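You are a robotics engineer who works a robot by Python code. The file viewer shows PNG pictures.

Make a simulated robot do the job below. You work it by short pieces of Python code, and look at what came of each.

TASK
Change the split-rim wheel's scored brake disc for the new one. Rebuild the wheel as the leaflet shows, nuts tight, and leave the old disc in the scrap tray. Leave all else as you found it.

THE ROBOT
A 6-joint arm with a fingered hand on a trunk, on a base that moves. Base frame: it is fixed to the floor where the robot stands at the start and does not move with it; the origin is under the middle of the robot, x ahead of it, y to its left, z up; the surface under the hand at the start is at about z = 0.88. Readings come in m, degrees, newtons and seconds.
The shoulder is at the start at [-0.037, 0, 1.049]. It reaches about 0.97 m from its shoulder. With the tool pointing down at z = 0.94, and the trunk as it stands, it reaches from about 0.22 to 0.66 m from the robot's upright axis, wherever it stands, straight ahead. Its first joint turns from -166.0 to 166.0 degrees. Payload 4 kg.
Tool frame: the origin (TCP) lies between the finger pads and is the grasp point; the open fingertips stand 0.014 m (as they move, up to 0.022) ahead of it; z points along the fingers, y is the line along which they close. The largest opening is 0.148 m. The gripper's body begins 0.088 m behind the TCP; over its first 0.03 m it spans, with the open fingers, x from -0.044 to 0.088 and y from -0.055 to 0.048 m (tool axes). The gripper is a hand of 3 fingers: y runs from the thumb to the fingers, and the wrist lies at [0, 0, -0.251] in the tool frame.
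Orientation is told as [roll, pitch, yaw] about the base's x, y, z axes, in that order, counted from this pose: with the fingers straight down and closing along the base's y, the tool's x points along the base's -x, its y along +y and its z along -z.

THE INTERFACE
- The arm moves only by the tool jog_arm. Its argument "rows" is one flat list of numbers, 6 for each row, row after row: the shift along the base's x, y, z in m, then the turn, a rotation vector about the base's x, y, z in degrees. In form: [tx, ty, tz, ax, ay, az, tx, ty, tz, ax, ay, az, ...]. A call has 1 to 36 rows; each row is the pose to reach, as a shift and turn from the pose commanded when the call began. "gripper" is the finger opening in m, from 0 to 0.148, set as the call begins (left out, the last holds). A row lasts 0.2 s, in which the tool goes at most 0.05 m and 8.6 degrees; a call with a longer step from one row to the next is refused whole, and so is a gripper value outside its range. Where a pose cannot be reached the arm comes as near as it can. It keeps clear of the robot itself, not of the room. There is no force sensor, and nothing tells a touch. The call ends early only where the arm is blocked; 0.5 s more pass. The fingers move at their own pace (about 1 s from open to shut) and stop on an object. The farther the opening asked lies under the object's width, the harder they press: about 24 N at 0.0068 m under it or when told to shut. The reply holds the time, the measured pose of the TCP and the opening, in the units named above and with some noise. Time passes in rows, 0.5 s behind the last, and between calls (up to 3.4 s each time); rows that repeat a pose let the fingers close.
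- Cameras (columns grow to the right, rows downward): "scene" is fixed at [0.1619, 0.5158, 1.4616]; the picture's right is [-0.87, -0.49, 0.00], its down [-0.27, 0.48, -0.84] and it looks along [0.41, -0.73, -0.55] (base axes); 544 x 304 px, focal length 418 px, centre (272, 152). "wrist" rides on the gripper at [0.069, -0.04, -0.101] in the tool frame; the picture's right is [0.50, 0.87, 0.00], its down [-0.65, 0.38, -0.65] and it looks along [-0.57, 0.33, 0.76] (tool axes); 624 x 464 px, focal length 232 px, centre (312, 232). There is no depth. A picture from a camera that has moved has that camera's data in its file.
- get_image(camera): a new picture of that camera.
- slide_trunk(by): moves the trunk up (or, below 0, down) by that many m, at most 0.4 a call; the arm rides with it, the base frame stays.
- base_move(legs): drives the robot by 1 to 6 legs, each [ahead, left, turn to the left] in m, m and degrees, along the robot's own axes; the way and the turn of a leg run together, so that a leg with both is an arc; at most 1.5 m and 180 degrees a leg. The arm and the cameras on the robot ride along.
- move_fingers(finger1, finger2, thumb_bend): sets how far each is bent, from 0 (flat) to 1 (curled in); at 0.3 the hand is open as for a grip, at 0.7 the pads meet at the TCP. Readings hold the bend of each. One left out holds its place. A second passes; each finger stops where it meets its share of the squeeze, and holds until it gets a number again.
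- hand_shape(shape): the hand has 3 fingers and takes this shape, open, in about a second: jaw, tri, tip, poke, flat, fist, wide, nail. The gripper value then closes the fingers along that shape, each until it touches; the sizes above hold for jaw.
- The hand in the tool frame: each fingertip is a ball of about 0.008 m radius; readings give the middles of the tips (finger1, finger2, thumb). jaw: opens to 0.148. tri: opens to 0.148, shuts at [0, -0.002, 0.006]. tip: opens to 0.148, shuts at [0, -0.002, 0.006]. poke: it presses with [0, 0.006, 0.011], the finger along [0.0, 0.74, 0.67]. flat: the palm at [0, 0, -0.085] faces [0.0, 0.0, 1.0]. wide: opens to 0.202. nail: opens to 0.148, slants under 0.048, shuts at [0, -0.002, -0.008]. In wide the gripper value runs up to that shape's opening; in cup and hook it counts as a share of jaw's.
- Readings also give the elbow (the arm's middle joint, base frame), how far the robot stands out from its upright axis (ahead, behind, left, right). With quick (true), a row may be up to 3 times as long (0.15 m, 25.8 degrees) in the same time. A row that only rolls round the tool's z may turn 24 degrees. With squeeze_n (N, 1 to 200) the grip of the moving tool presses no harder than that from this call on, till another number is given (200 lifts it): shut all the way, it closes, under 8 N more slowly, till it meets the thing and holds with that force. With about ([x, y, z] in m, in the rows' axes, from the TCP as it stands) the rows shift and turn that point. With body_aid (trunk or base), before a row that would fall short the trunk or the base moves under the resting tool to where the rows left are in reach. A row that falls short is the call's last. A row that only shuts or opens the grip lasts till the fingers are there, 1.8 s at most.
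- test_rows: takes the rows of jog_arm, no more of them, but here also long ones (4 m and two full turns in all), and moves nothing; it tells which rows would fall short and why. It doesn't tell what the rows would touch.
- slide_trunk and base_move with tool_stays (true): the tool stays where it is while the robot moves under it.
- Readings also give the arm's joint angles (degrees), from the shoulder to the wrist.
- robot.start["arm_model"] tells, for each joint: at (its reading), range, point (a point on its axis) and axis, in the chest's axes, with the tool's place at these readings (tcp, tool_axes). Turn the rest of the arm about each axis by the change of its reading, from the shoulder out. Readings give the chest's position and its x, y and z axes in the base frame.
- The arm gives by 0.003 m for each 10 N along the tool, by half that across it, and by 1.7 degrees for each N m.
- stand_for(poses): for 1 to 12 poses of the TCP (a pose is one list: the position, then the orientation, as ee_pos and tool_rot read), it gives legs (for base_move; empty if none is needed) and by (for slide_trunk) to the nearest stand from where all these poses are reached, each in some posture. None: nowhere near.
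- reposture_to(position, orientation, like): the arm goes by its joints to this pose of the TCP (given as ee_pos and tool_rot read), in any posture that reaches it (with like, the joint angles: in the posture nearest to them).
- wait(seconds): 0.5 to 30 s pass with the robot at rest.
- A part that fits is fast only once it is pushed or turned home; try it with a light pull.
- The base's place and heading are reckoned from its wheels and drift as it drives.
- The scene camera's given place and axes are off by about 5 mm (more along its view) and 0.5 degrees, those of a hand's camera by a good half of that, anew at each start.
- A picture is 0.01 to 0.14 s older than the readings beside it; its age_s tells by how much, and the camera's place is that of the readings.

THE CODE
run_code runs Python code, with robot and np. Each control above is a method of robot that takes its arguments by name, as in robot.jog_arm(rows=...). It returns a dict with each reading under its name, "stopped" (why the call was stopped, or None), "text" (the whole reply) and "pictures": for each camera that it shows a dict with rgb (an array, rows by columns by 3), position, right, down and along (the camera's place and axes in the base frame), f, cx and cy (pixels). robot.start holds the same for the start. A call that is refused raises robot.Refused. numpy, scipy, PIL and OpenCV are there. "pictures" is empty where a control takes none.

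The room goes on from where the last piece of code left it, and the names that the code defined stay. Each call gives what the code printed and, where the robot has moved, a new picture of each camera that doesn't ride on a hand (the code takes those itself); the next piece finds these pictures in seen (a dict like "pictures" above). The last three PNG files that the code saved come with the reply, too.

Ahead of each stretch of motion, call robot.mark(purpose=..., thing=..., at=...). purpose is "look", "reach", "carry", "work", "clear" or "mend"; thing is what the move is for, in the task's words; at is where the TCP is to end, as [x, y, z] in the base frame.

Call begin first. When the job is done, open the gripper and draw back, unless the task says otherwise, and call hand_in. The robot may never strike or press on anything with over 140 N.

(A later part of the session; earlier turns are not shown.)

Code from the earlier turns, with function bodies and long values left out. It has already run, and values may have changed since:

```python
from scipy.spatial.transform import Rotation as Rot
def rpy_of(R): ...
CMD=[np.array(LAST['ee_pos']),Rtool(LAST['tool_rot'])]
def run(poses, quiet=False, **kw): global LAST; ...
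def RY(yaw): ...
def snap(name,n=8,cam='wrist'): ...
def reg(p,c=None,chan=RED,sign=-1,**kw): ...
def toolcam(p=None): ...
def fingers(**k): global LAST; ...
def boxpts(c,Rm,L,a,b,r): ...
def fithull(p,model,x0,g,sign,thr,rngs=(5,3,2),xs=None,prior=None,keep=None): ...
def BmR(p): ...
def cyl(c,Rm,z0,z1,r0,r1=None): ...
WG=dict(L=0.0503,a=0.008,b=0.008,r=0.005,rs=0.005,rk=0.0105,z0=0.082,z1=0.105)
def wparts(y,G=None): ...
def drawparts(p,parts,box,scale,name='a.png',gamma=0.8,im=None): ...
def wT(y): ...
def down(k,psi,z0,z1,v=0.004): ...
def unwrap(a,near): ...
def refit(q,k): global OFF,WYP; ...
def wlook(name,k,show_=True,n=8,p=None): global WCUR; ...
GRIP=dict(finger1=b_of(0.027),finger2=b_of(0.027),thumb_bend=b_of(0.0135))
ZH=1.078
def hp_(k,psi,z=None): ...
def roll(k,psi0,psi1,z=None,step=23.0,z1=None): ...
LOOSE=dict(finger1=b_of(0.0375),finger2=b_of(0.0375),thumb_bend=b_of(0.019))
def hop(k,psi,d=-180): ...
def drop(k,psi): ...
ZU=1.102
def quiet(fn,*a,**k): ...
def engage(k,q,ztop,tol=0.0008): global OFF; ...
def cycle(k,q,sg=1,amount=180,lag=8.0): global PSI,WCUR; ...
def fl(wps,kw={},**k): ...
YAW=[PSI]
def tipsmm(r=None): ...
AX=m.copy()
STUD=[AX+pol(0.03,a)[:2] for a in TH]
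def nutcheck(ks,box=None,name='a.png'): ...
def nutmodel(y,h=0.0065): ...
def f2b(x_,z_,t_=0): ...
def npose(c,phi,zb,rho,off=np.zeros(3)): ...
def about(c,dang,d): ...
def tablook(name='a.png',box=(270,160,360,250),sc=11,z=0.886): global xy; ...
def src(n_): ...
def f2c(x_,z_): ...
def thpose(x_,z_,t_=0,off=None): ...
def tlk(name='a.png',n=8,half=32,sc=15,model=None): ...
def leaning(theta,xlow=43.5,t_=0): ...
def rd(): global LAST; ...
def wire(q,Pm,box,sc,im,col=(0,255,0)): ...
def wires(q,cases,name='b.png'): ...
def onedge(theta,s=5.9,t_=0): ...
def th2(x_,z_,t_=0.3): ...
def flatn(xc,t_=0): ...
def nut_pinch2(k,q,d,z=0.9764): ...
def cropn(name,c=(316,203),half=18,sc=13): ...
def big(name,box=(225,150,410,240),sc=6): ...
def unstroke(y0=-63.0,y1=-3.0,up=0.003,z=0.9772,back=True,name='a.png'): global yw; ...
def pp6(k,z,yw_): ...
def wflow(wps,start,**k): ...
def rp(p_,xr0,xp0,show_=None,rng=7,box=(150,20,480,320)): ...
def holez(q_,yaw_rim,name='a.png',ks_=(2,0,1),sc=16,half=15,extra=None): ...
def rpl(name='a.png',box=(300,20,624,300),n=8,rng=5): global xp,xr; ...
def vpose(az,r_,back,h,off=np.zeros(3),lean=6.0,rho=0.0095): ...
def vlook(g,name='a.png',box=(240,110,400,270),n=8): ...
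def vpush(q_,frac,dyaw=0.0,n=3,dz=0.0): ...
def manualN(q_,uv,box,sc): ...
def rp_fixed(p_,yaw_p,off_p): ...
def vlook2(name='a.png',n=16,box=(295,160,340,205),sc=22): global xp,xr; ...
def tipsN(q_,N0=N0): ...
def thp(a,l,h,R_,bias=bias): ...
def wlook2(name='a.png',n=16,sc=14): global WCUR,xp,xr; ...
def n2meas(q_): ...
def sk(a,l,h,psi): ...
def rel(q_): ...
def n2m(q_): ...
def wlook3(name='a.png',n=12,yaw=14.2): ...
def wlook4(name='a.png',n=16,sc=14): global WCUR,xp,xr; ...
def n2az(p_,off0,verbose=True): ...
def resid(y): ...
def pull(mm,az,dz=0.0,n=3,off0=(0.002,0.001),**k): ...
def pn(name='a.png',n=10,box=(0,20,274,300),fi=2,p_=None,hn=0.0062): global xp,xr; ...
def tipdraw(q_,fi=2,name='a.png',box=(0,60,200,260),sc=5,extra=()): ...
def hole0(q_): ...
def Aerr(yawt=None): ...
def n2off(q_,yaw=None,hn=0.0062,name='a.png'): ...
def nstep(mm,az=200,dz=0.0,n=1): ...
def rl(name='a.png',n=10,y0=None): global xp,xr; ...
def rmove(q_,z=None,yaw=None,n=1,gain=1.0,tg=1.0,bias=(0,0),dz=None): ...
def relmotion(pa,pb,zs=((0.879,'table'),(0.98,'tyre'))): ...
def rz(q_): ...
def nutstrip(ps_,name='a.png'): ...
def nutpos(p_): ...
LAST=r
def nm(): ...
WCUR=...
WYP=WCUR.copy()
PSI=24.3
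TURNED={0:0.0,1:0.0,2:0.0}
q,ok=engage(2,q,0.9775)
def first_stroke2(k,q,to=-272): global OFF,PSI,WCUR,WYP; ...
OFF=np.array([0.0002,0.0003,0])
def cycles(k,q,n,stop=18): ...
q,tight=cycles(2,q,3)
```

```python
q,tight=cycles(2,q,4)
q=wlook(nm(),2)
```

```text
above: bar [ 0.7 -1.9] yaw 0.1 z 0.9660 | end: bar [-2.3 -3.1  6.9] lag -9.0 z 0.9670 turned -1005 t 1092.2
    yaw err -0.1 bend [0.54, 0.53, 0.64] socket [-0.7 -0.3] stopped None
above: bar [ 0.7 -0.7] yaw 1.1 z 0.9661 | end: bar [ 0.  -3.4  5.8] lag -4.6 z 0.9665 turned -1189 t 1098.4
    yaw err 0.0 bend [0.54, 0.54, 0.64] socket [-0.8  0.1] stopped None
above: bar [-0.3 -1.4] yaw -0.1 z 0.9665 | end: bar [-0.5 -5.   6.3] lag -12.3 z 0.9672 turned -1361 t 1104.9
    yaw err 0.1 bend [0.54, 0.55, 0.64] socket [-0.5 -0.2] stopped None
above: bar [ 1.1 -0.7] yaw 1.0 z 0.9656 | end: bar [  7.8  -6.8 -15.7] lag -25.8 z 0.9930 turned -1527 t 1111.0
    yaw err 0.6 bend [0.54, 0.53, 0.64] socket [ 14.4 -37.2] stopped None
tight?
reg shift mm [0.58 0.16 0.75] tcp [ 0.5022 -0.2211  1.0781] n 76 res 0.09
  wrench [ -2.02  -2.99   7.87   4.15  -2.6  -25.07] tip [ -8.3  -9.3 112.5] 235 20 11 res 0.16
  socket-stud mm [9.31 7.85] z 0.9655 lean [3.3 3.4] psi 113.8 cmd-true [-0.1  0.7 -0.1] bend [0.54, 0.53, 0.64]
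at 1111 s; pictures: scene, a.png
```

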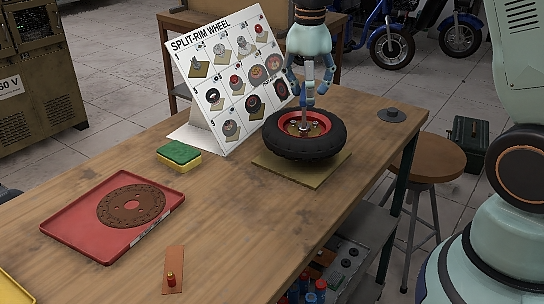

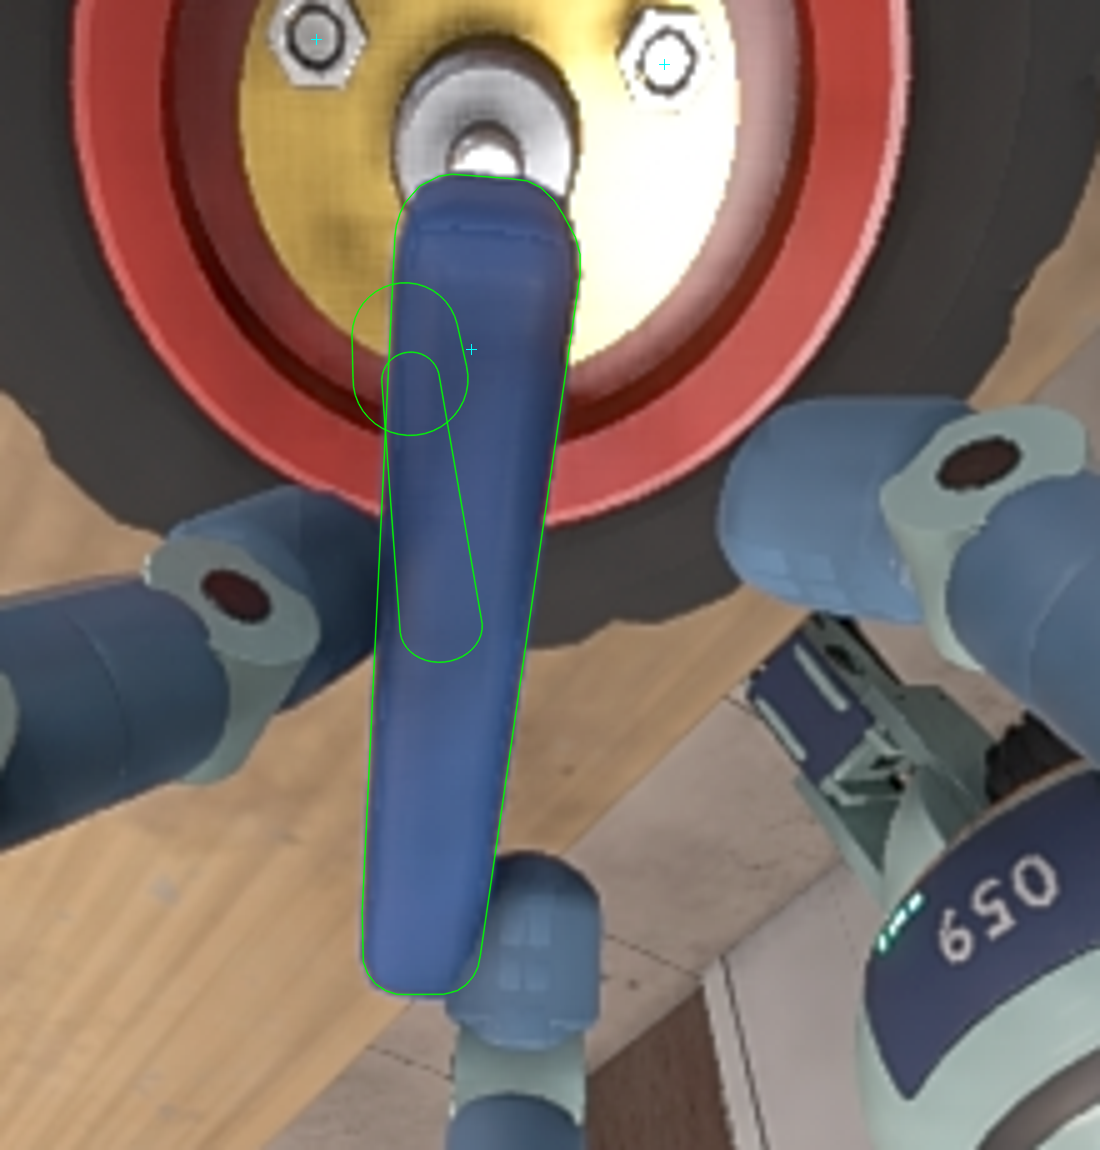

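```python
def barlook(k,y0=None,n=10,show_=False):
    """bar only (the socket may be hidden); the socket is taken to be on the stud"""
    global WCUR
    p=snap(nm(),n); qq=reg(p); tc_=toolcam(p); g=BmR(p)
    S=qq['R'].T@(np.r_[STUD[k]+[-0.0005,-0.0002],0.9670]-qq['tcp'])
    def full(v):
        c=v[:3]*1e-3; d=S-c; d/=np.linalg.norm(d)
        x=np.array([np.cos(np.radians(v[3])),np.sin(np.radians(v[3])),0]); x-=d*(x@d); x/=np.linalg.norm(x)
        return np.r_[v[:3],Rot.from_matrix(np.c_[x,np.cross(d,x),d]).as_rotvec(degrees=True)]
    y0=WCUR if y0 is None else y0
    v,e,res=fithull(tc_,lambda v:wparts(full(v))[0],np.r_[y0[:3],y0[5]],g,-1,5,rngs=(12,6,3,2))
    y=full(v); WCUR=y; tip,Rm=wT(y); Rw=qq['R']@Rm; rpy=rpy_of(Rw)
    qq['tip']=qq['tcp']+qq['R']@tip; qq['Rw']=Rw; qq['y']=y; qq['psi']=rpy[2]
    b=unwrap(rpy[2],PSI); hy=unwrap(rpy_of(qq['R'])[2],PSI)
    print('  bar',np.round(y[:3],1),'res %.2f n %d'%(res,len(e)),'psi %.1f'%b,'lag %.1f'%(PSI-b),'lean',np.round(np.degrees(Rw[:2,2]),1),'yaw err read %.1f cam %.1f'%(unwrap(LAST['tool_rot'][2],PSI)-PSI,hy-PSI),'z %.4f'%qq['tip'][2],tipsmm())
    if show_: drawparts(qq,[qq['tcp']+P@qq['R'].T for P in wparts(y)],(200,70,460,320),4)
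    return qq
q=barlook(2,np.array([-2,-3,7,0,0,-25.]))
r=run([hp_(2,PSI-3),hp_(2,PSI-6)],quiet=True); PSI-=6
q=barlook(2,WCUR+[0,0,0,0,0,-4],show_=True); print(LAST['joint angles'])
```

```text
reg shift mm [0.59 0.16 0.75] tcp [ 0.5022 -0.2211  1.0781] n 76 res 0.08
  bar [-1.3 -3.2  6.1] res 0.20 n 239 psi -246.1 lag -25.9 lean [-2.2 -0.6] yaw err read 0.6 cam 0.7 z 0.9671 [[32.1, 17.8, 5.6], [-29.8, 25.5, 5.1], [0.5, -19.0, 5.7]]
   err mm [-1.  -1.1 -0.2] deg [-0.2  0.1  0.6] w 0.0344
reg shift mm [0.56 0.31 0.12] tcp [ 0.5019 -0.2211  1.0785] n 77 res 0.1
  bar [-1.4 -3.1  6.3] res 0.19 n 233 psi -252.7 lag -25.3 lean [-2.  -0.4] yaw err read 0.6 cam 0.6 z 0.9673 [[32.1, 17.8, 5.6], [-30.6, 25.5, 5.3], [0.5, -19.0, 5.7]]
[21.5, 13.4, 0.0, 105.8, 2.3, 55.4, 165.4]
at 1112 s; pictures: scene, a.png
```

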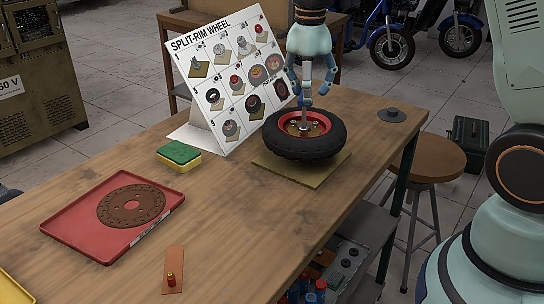

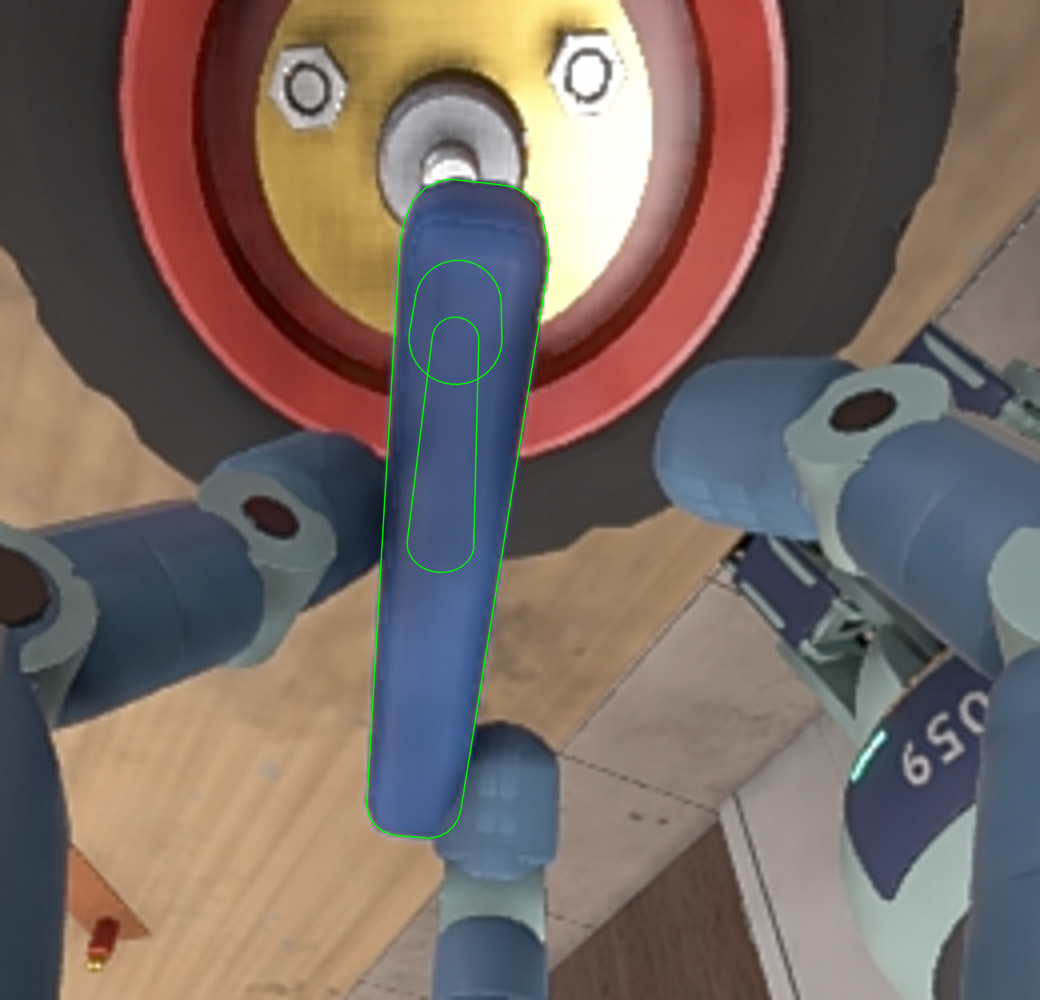

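```python
TURNED[2]=-1527-6.6
def regrip(k,q):
    """swing back half a turn over the bar, come down and grip it"""
    global PSI,WCUR
    b=unwrap(q['psi'],PSI); first=([hp_(k,(b+PSI)/2)] if abs(b-PSI)>20 else [])+([hp_(k,b)] if abs(b-PSI)>1 else []); PSI=b
    quiet(run,first+hop(k,PSI,180)); PSI+=180
    WCUR=np.array([0,0,29,0,0,0.]); q=quiet(wlook,nm(),k,show_=False,n=4); y=q['y']; a=unwrap(q['psi'],PSI)
    print('above: bar %s yaw %.1f z %.4f'%(np.round(y[:2],1),y[5],q['tip'][2]))
    if abs(y[1])>3.2 or abs(y[0])>6 or abs(y[5])>12: print('CHECK'); return None
    PSI=a; quiet(run,drop(k,PSI)); quiet(fingers,**GRIP)
    WCUR=np.array([0,0,6,0,0,0.]); return barlook(k)
q2=regrip(2,q)
if q2 is not None:
    q=q2; b0=unwrap(q['psi'],PSI)
    r=run(roll(2,PSI,PSI-24,step=9),quiet=True); PSI-=24
    q=barlook(2,WCUR+[0,0,0,0,0,-5],show_=True); print('turned',unwrap(q['psi'],PSI)-b0)
```

```text
above: bar [ 1.3 -0.8] yaw -0.9 z 0.9656
reg shift mm [ 1.36 -0.15 -0.15] tcp [ 0.503  -0.2216  1.0773] n 51 res 0.1
  bar [1.8 0.1 6.5] res 0.12 n 240 psi -71.6 lag -0.1 lean [-0.6 -0.6] yaw err read -0.0 cam -0.0 z 0.9659 [[23.9, 14.9, 5.3], [-23.2, 14.5, 7.5], [0.0, -14.0, 6.0]]
   err mm [-1.1 -0.5 -0.4] deg [ 0.1 -0.1  0.6] w 0.0237
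reg shift mm [ 1.45 -0.16 -0.56] tcp [ 0.5031 -0.2213  1.0776] n 65 res 0.18
  bar [-0.7 -1.5  6.6] res 0.22 n 234 psi -79.3 lag -16.5 lean [-0.1  0.5] yaw err read 0.6 cam 0.5 z 0.9660 [[24.9, 13.6, 6.8], [-23.9, 19.0, 7.6], [-0.4, -14.8, 7.1]]
turned -7.648602159034141
at 1119 s; pictures: scene, a.png
```

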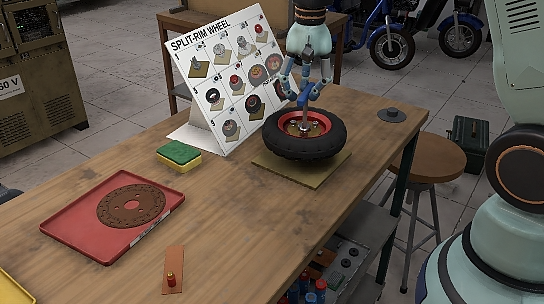

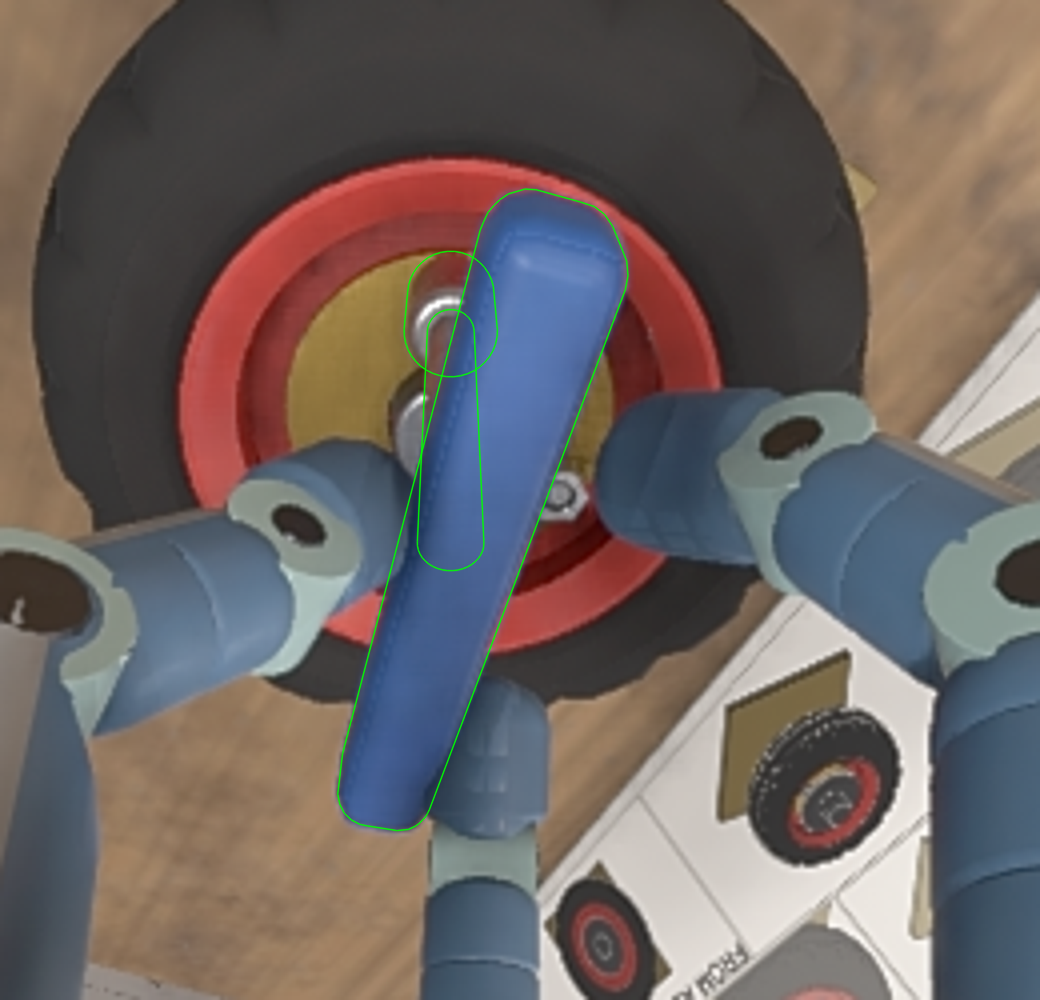

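```python
for i in range(4):
    b1=unwrap(q['psi'],PSI)
    r=run(roll(2,PSI,PSI-16,step=9),quiet=True); PSI-=16
    q=barlook(2,WCUR+[0,0,0,0,0,-3],show_=True); d=unwrap(q['psi'],PSI)-b1; print('turned',d,'total',TURNED[2]+unwrap(q['psi'],PSI)-b0)
    if d>-11: break
```

```text
err mm [ 0.9 -0.8  0. ] deg [-0.1  0.1  0.7] w 0.0247
reg shift mm [ 0.51 -0.11 -1.04] tcp [ 0.5036 -0.2221  1.0775] n 66 res 0.18
  bar [ 0.  -2.1  6.6] res 0.20 n 241 psi -90.2 lag -21.5 lean [-0.1  0.2] yaw err read 0.7 cam 0.7 z 0.9659 [[24.9, 13.6, 6.8], [-22.5, 20.2, 5.8], [0.1, -17.2, 6.5]]
turned -10.974568920382211 total -1552.2231710794163
at 1120 s; pictures: scene, a.png
```

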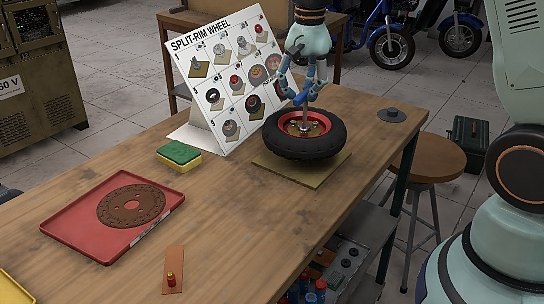

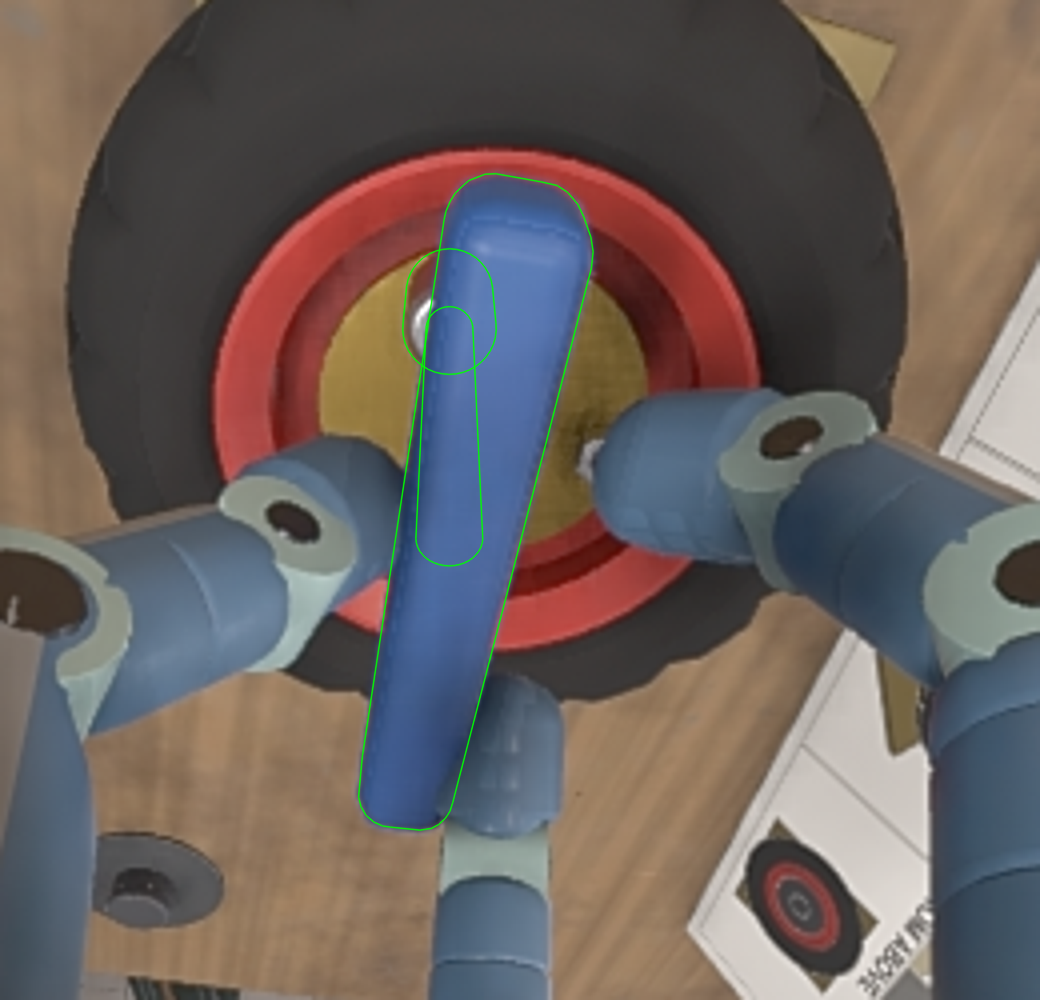

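```python
for i in range(3):
    b1=unwrap(q['psi'],PSI)
    r=run(roll(2,PSI,PSI-14,step=9),quiet=True); PSI-=14
    q=barlook(2,WCUR+[0,0,0,0,0,-3],show_=True); d=unwrap(q['psi'],PSI)-b1; print('turned',d,'total',TURNED[2]+unwrap(q['psi'],PSI)-b0)
    if d>-9: break
```

```text
err mm [-0.  -2.6  1. ] deg [-0.2  0.1  1.5] w 0.0242
reg shift mm [ 0.59  0.08 -0.76] tcp [ 0.5028 -0.2228  1.0779] n 62 res 0.18
  bar [ 1.3 -2.   7.3] res 0.13 n 234 psi -90.7 lag -35.1 lean [-0.2 -0.1] yaw err read 1.5 cam 1.4 z 0.9656 [[24.9, 13.6, 6.8], [-17.8, 26.4, 5.2], [0.3, -16.1, 8.1]]
turned -0.44957174903709074 total -1552.6727428284532
at 1121 s; pictures: scene, a.png
```

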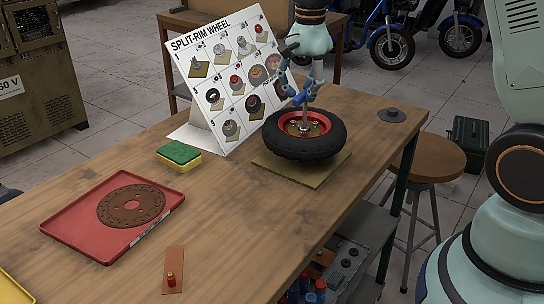

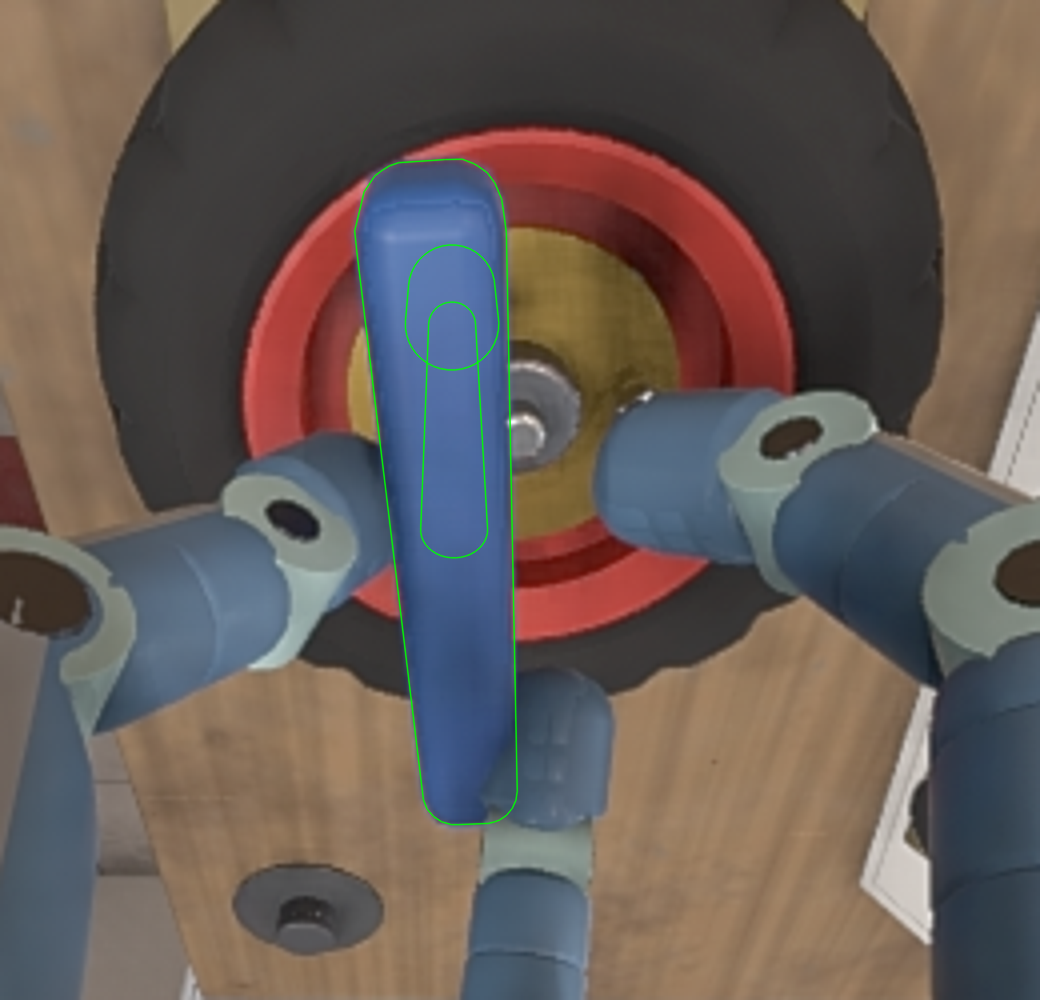

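```python
TURNED[2]=-1553.0; BT={2:unwrap(q['psi'],PSI)}
def ease(k,q):
    global PSI,WCUR
    b=unwrap(q['psi'],PSI); quiet(run,roll(k,PSI,b-0.5,step=15)); PSI=b-0.5
    quiet(fingers,**GRIP)
    WCUR=np.array([0,0,6.5,0,0,0.]); q=wlook(nm(),k); return q
q=ease(2,q); print(tipsmm())
```

```text
reg shift mm [ 1.04 -0.96 -1.31] tcp [ 0.503  -0.2219  1.0773] n 52 res 0.1
  wrench [ 0.17  0.69  6.53  1.04 -0.13 -0.97] tip [ -0.1  -1.2 111.5] 233 42 59 res 0.16
  socket-stud mm [ 0.08 -1.12] z 0.9658 lean [-0.9 -0. ] psi -89.8 cmd-true [-0.9  1.5  0.7] bend [0.59, 0.56, 0.67]
[[24.0, 15.2, 6.3], [-31.5, 14.6, 3.2], [-0.1, -13.0, 6.2]]
at 1123 s; pictures: scene, a.png
```

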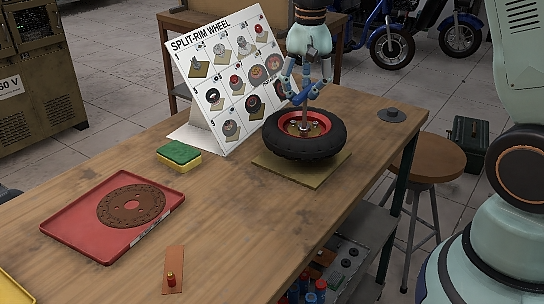

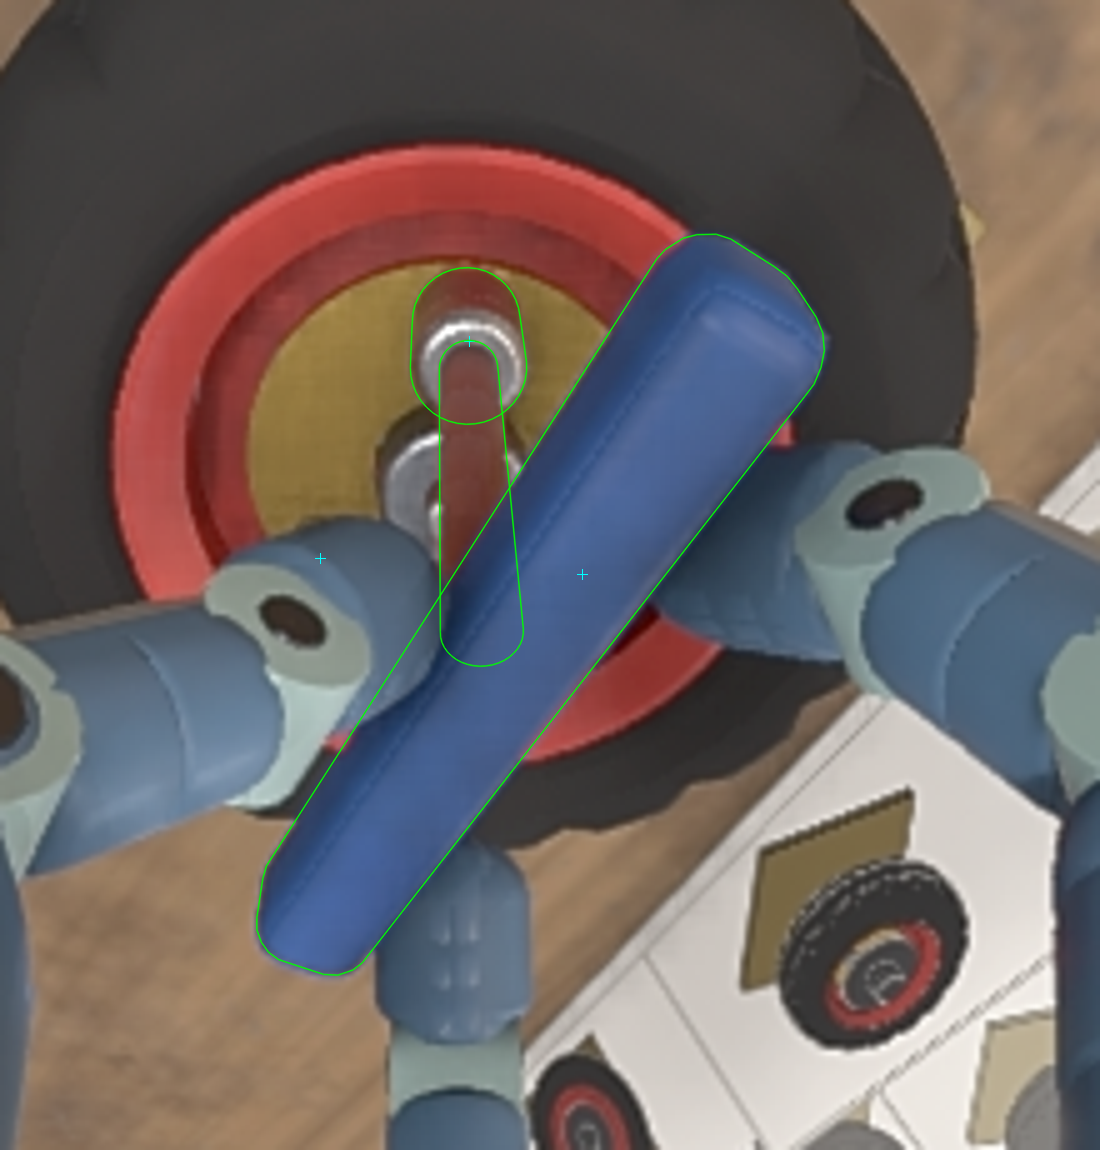

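```python
r=fingers(**LOOSE); r=fingers(**GRIP)
WCUR=np.array([0,0,6.5,0,0,0.]); q=wlook(nm(),2,show_=False)
def to_next(k0,k1,to,q):
    global PSI,WYP,OFF
    refit(q,k0); WYP[3]*=0.3; PSI=unwrap(q['psi'],PSI); z0=q['tip'][2]+(CMD[0]-q['tcp'])[2]
    mid=(STUD[k0]+STUD[k1])/2; out=(mid-AX)/np.linalg.norm(mid-AX)
    robot.mark(purpose='carry',thing='wrench',at=[float(STUD[k1][0]),float(STUD[k1][1]),1.08])
    ps=down(k0,PSI,z0,0.981,v=0.006)+wflow([([*STUD[k0],0.999],PSI+0.1*(to-PSI),0.012),([*(mid+0.004*out),1.0],(PSI+to)/2,0.02),([*STUD[k1],0.999],to,0.02),([*STUD[k1],0.985],to,0.008)],[*STUD[k0],0.981,PSI],v0=0.008,v1=0.004,acc=0.008,rad=0.008)
    r=run(ps,quiet=True); PSI=to; print(len(ps))
    return wlook(nm(),k1)
if abs(q['y'][1])<2 and 4<q['y'][2]<8.5: q=to_next(2,1,-65.0,q)
```

```text
fingers None [0.54, 0.54, 0.64] [[33.6, 19.3, 6.0], [-32.6, 18.6, 6.0], [-0.7, -20.1, 6.3]] [0.5011, -0.2201, 1.0784]
  fingers None [0.59, 0.59, 0.67] [[25.2, 14.3, 5.3], [-24.3, 15.2, 5.8], [-0.5, -13.5, 6.3]] [0.5018, -0.2214, 1.0784]
reg shift mm [ 1.43  0.23 -1.27] tcp [ 0.503  -0.2218  1.077 ] n 53 res 0.09
  wrench [ 1.58  0.01  6.28  0.55 -1.01 -1.41] tip [ -0.3  -1.  111.3] 240 42 60 res 0.13
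  socket-stud mm [ 0.06 -1.12] z 0.9658 lean [-0.6 -0.9] psi -89.6 cmd-true [-0.8  1.4  1. ] bend [0.59, 0.59, 0.67]
   err mm [-0.   0.6  1.4] deg [-0.1  0.  -0.3] w 0.0219
12
reg shift mm [ 0.78 -0.07 -0.46] tcp [ 0.5457 -0.2503  1.0975] n 78 res 0.1
  wrench [ 16.62   1.13   1.63 -24.03 -55.26   9.73] tip [-69.9  29.5  53.9] 74 0 32 res 0.31
  socket-stud mm [ 55.6  -51.58] z 1.0425 lean [ 32.8 -36.8] psi -96.0 cmd-true [-1.3 -0.2 -1.3] bend [0.59, 0.59, 0.67]
at 1129 s; pictures: scene, a.png
```

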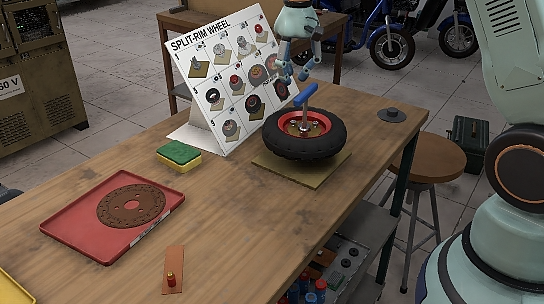

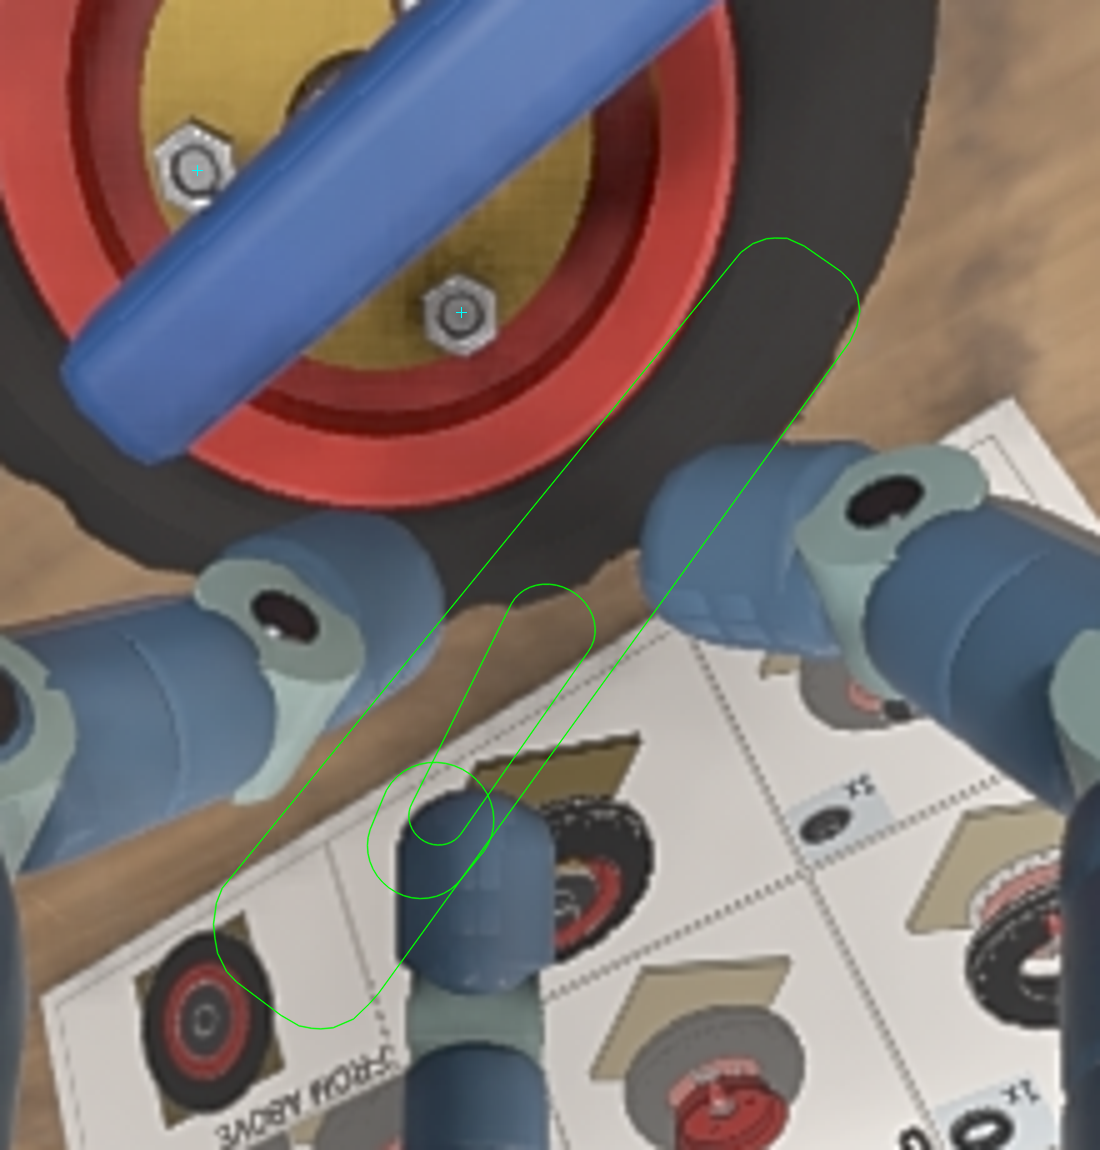

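```python
p=snap(nm(),10); qq=reg(p); tc_=toolcam(p); g=BmR(p)
def wfit_world(qq,p,k,psi0,z=0.9670):
    g=BmR(p); S=np.r_[STUD[k]+[-0.0005,-0.0002]]
    def parts(v):
        c=np.r_[S+v[:2]*1e-3,v[2]*1e-3]; d=np.r_[S,c[2]-0.105]-c; d/=np.linalg.norm(d)
        x=RY(v[3])[:,0].copy(); x-=d*(x@d); x/=np.linalg.norm(x); Rm=np.c_[x,np.cross(d,x),d]
        return boxpts(c,Rm,WG['L'],WG['a'],WG['b'],WG['r']),cyl(c,Rm,0.008,WG['z0'],WG['rs']),cyl(c,Rm,WG['z0'],WG['z1'],WG['rk'])
    v,e,res=fithull(qq,lambda v:parts(v)[0],np.array([0,0,(z+0.105)*1000,psi0]),g,-1,5,rngs=(12,6,3,2))
    print('bar off mm',np.round(v[:2],1),'tip z %.4f'%(v[2]*1e-3-0.105),'psi %.1f'%v[3],len(e),res)
    return v,parts(v)
v,pp=wfit_world(qq,p,2,-90.0)
drawparts(qq,pp,(180,0,460,260),4); print(tipsmm())
```

```text
reg shift mm [ 0.77 -0.07 -0.47] tcp [ 0.5457 -0.2503  1.0975] n 78 res 0.1
bar off mm [-0.1  1.2] tip z 0.9662 psi -88.3 327 0.10188228604857841
[[24.3, 14.0, 5.9], [-23.6, 13.3, 5.8], [-0.3, -12.7, 4.7]]
at 1129 s; pictures: a.png
```

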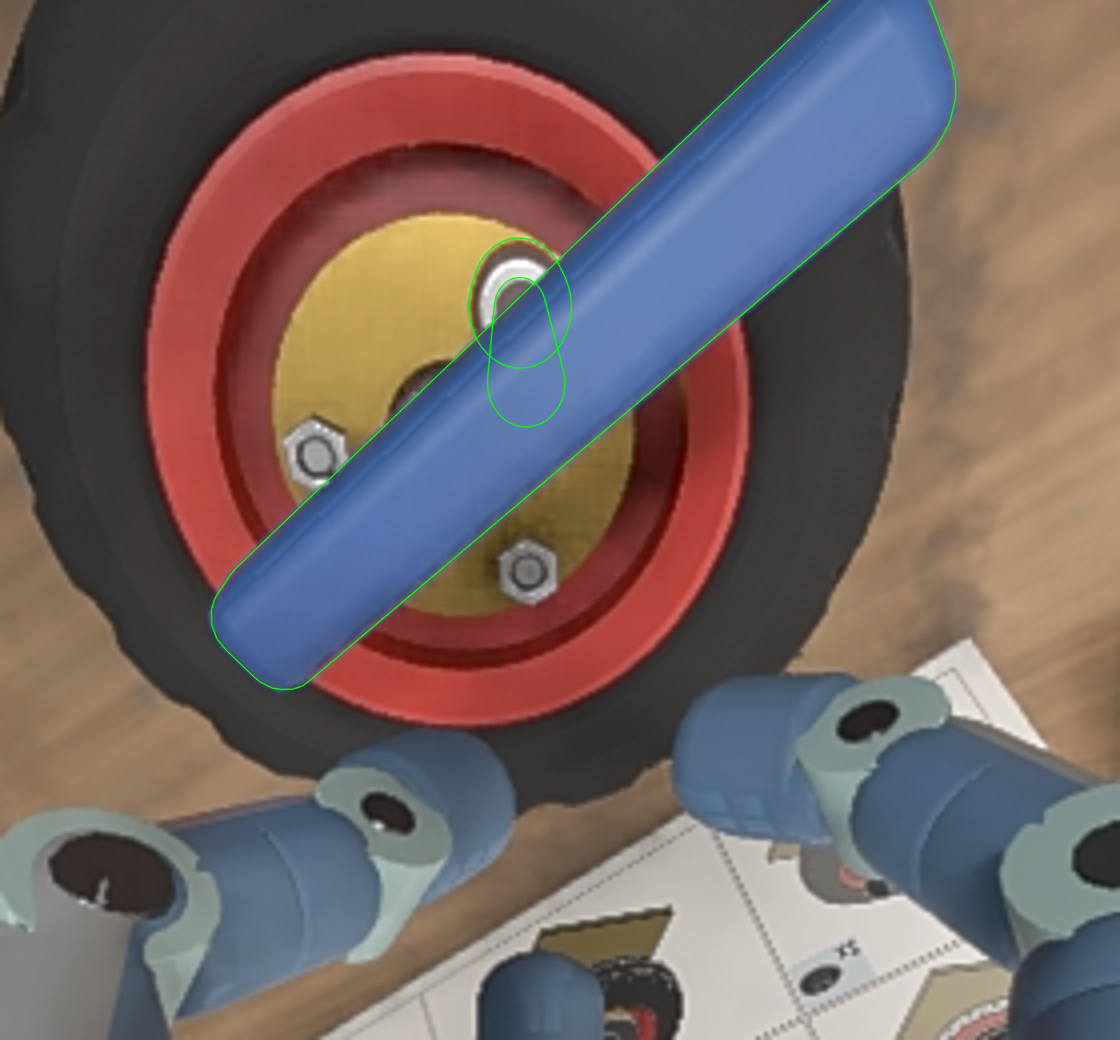

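```python
FIRM=dict(finger1=0.612,finger2=0.612,thumb_bend=0.688)
robot.mark(purpose='mend',thing='wrench left standing on the nut',at=[float(STUD[2][0]),float(STUD[2][1]),1.077])
r=fingers(**LOOSE)
OFF=np.array([-0.0006,0.0008,0]); YAW[0]=PSI; PSI=-88.0
r=fl([(np.r_[(CMD[0][:2]*0.8+STUD[2]*0.2),ZU+0.002],-70),(hp_(2,PSI,ZU)[0],PSI)],vmax=0.025,v0=0.006,v1=0.006,acc=0.01,rad=0.01)
WCUR=np.array([0,0,29,0,0,0.]); q=wlook(nm(),2,show_=False); y=q['y']
if abs(y[1])<3 and abs(y[0])<5:
    OFF=OFF+0.7*np.r_[(q['R']@np.r_[y[:2],0])[:2]*1e-3,0]; print(OFF)
    r=run([hp_(2,PSI,ZH+0.016),hp_(2,PSI,ZH+0.006),hp_(2,PSI,ZH-0.0015)],quiet=True)
    r=fingers(**FIRM)
    WCUR=np.array([0,0,5,0,0,0.]); q=wlook(nm(),2)
```

```text
fingers None [0.54, 0.54, 0.64] [[31.9, 20.0, 5.9], [-32.3, 18.8, 5.6], [0.3, -18.7, 6.5]] [0.5443, -0.2498, 1.0979]
   err mm [ 0.2 -1.   1.2] deg [-0.1 -0.1 -0.2] w 0.0351
   rows 5 t 1131.2 pos [0.5015, -0.2209, 1.1032] rot [0.1, -0.1, -88.2] bend [0.54, 0.54, 0.64] q7 -23.9
reg shift mm [ 0.99 -0.72 -1.23] tcp [ 0.5028 -0.2216  1.1015] n 68 res 0.13
  wrench [ 1.22 -0.81 31.4   0.02 -0.75  0.11] tip [ -0.2  -0.9 136.4] 209 51 52 res 0.14
  socket-stud mm [ 0.3  -1.26] z 0.9651 lean [ 0.1 -0.8] psi -88.3 cmd-true [-1.4  1.7  0.5] bend [0.54, 0.54, 0.64]
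[-0.00119672  0.00163641  0.        ]
   err mm [-0.4  0.4 -1.6] deg [-0.1 -0.  -0.1] w 0.0351
  fingers None [0.63, 0.62, 0.67] [[19.1, 11.4, 5.1], [-18.6, 13.1, 5.1], [-0.9, -14.0, 5.4]] [0.5003, -0.2191, 1.0747]
reg shift mm [ 1.22 -1.41 -1.11] tcp [ 0.5021 -0.2207  1.0739] n 53 res 0.1
  wrench [ 0.28 -1.13  3.57 -0.67 -0.74 -0.47] tip [ -1.1   0.1 108.6] 241 36 60 res 0.16
  socket-stud mm [ 0.36 -1.34] z 0.9653 lean [ 0.7 -0.9] psi -87.7 cmd-true [-1.3  1.6  2.6] bend [0.63, 0.62, 0.67]
at 1133 s; pictures: scene, a.png
```

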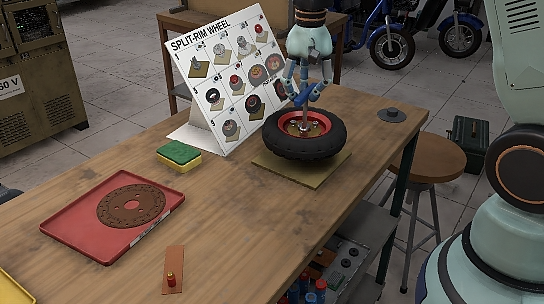

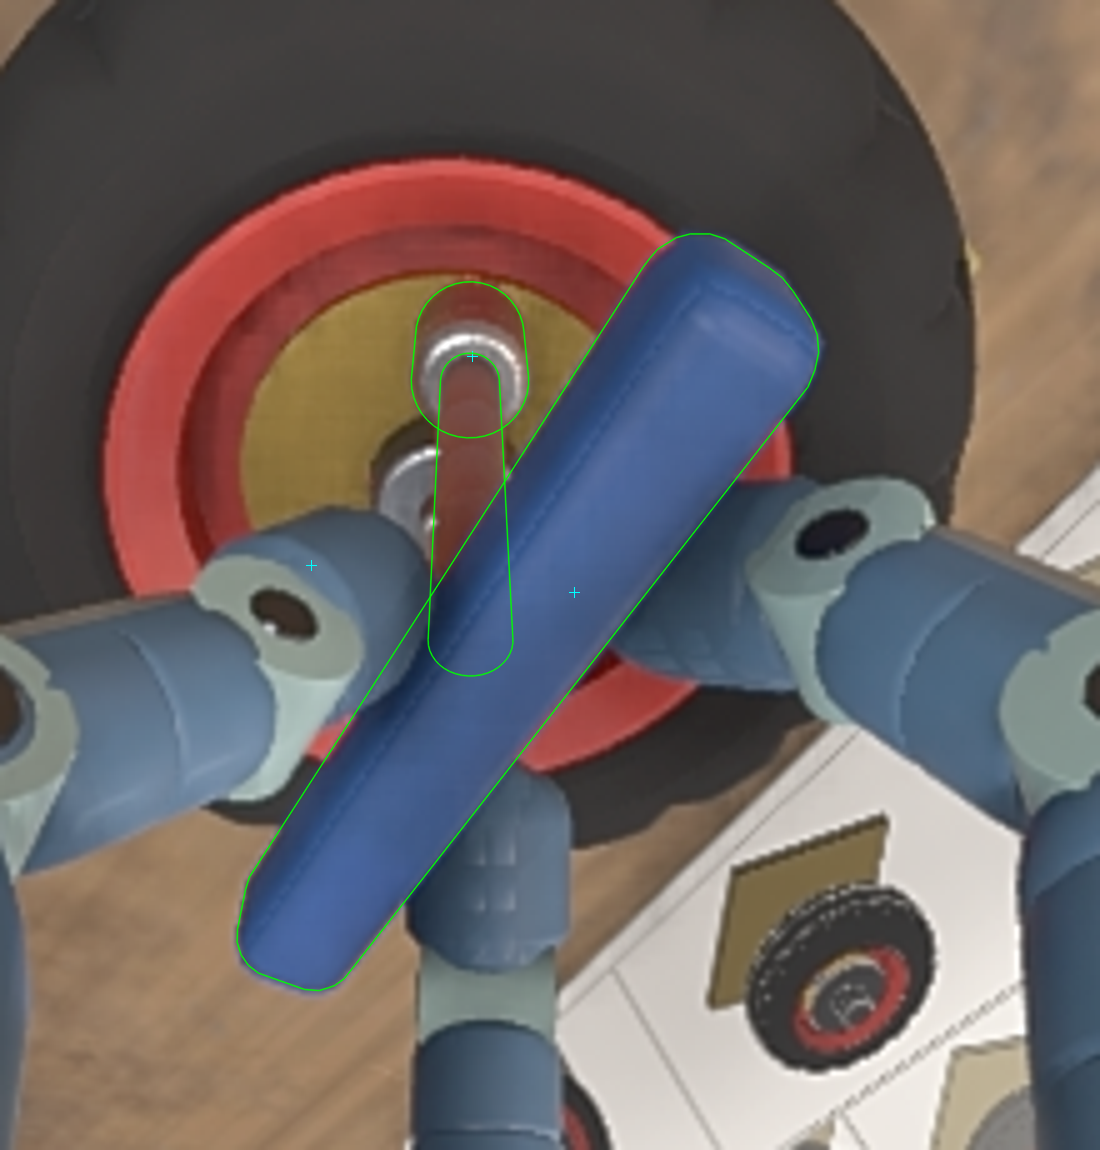

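```python
c=CMD[0].copy(); R=CMD[1].copy(); d=np.array([0.0011,-0.0013,0])
r=run([(c+d+[0,0,0.001],R),(c+d+[0,0,0.004],R),(c+d+[0,0,0.008],R),(c+d+[0,0,0.012],R)],quiet=True)
q=wlook(nm(),2); print(tipsmm())
```

```text
err mm [-0.5 -1.   0. ] deg [-0.1 -0.1 -0.1] w 0.0171
reg shift mm [ 1.01 -0.22 -1.4 ] tcp [ 0.5032 -0.2231  1.088 ] n 50 res 0.09
  wrench [ 0.16 -1.15  3.67 -2.36 -0.19 -0.56] tip [ -0.2   3.2 108.6] 238 35 60 res 0.16
  socket-stud mm [ 4.64 -2.67] z 0.9794 lean [ 2.5 -0.2] psi -87.6 cmd-true [-1.4  2.8  0.5] bend [0.63, 0.63, 0.67]
[[19.1, 11.4, 5.1], [-18.6, 13.1, 5.1], [-0.9, -14.0, 5.4]]
at 1135 s; pictures: scene, a.png
```

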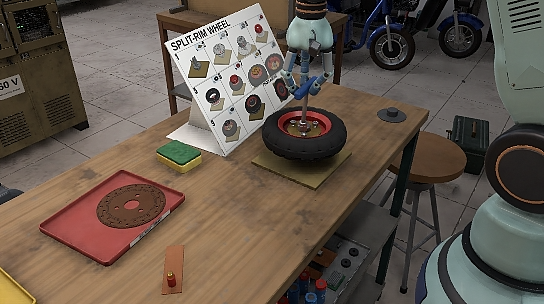

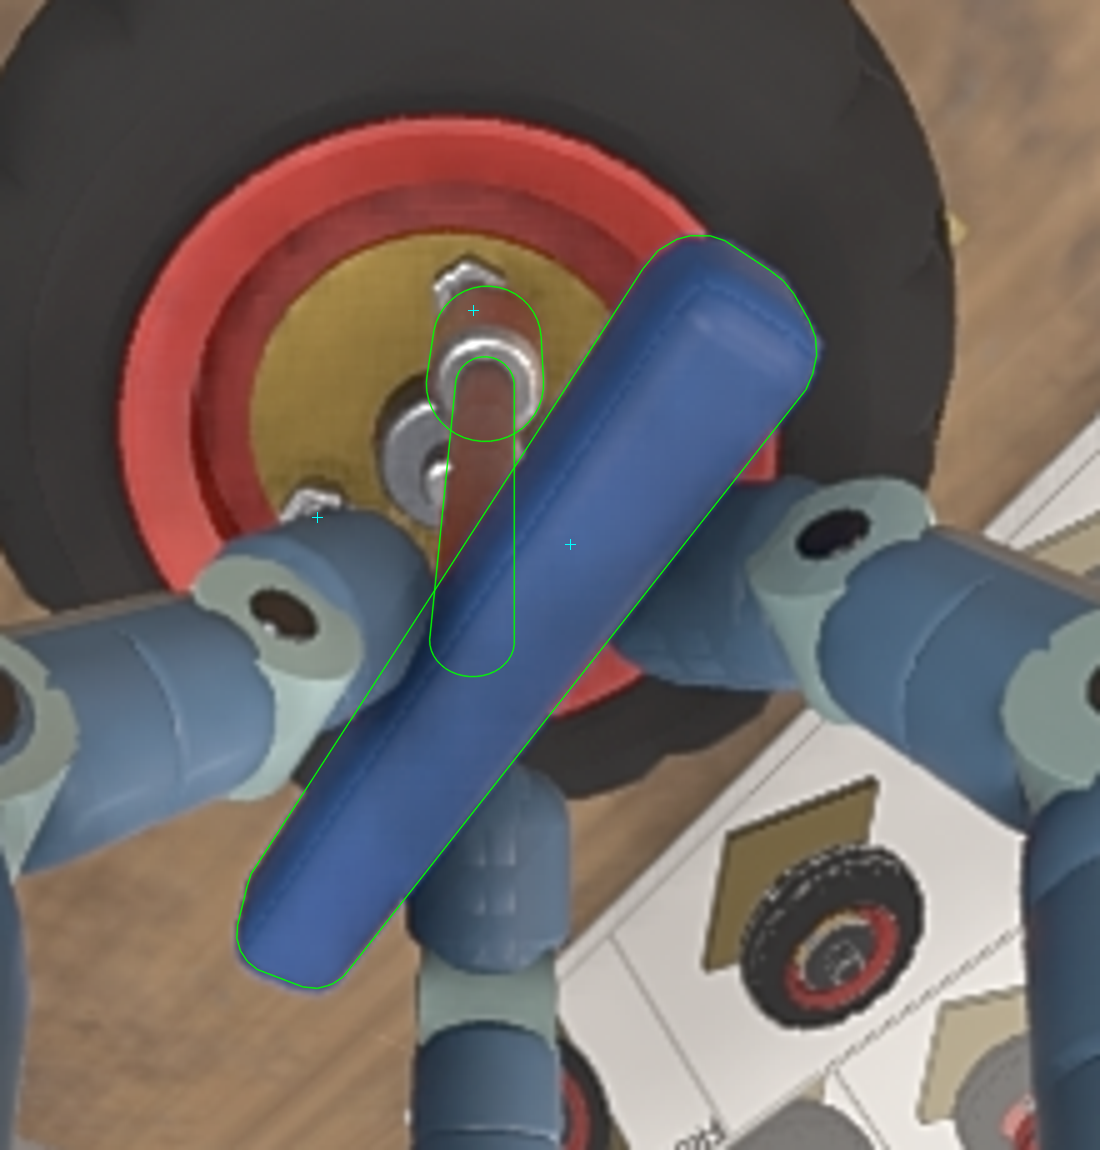

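```python
def carry_to(k1,to,q):
    global PSI,WYP,OFF
    WYP=q['y'].copy(); OFF=np.r_[(CMD[0]-q['tcp'])[:2]*0.4,0]; PSI=unwrap(q['psi'],PSI); z0=q['tip'][2]+(CMD[0]-q['tcp'])[2]; xy0=q['tip'][:2]+(CMD[0]-q['tcp'])[:2]*0.6
    mid=(xy0+STUD[k1])/2; out=(mid-AX)/np.linalg.norm(mid-AX)
    robot.mark(purpose='carry',thing='wrench',at=[float(STUD[k1][0]),float(STUD[k1][1]),1.08])
    ps=wflow([([*xy0,0.998],PSI+0.15*(to-PSI),0.012),([*(mid+0.004*out),0.999],(PSI+to)/2,0.02),([*STUD[k1],0.998],to,0.02),([*STUD[k1],0.985],to,0.008)],[*xy0,z0,PSI],v0=0.006,v1=0.004,acc=0.008,rad=0.008)
    r=run(ps,quiet=True); PSI=to; print(len(ps))
    return wlook(nm(),k1)
q=carry_to(1,-65.0,q)
```

```text
err mm [ 0.4 -0.3  1.9] deg [-0.2 -0.3  0.1] w 0.0171
8
reg shift mm [ 0.42 -0.12  0.14] tcp [ 0.5471 -0.2499  1.0949] n 77 res 0.08
  wrench [ 0.17 -1.12  3.85 -2.67 -0.16 -0.55] tip [ -0.1   3.8 108.7] 239 34 59 res 0.14
  socket-stud mm [2.2  0.12] z 0.9861 lean [0.5 0. ] psi -65.0 cmd-true [-1.8  1.1 -1.3] bend [0.63, 0.63, 0.67]
at 1137 s; pictures: scene, a.png
```

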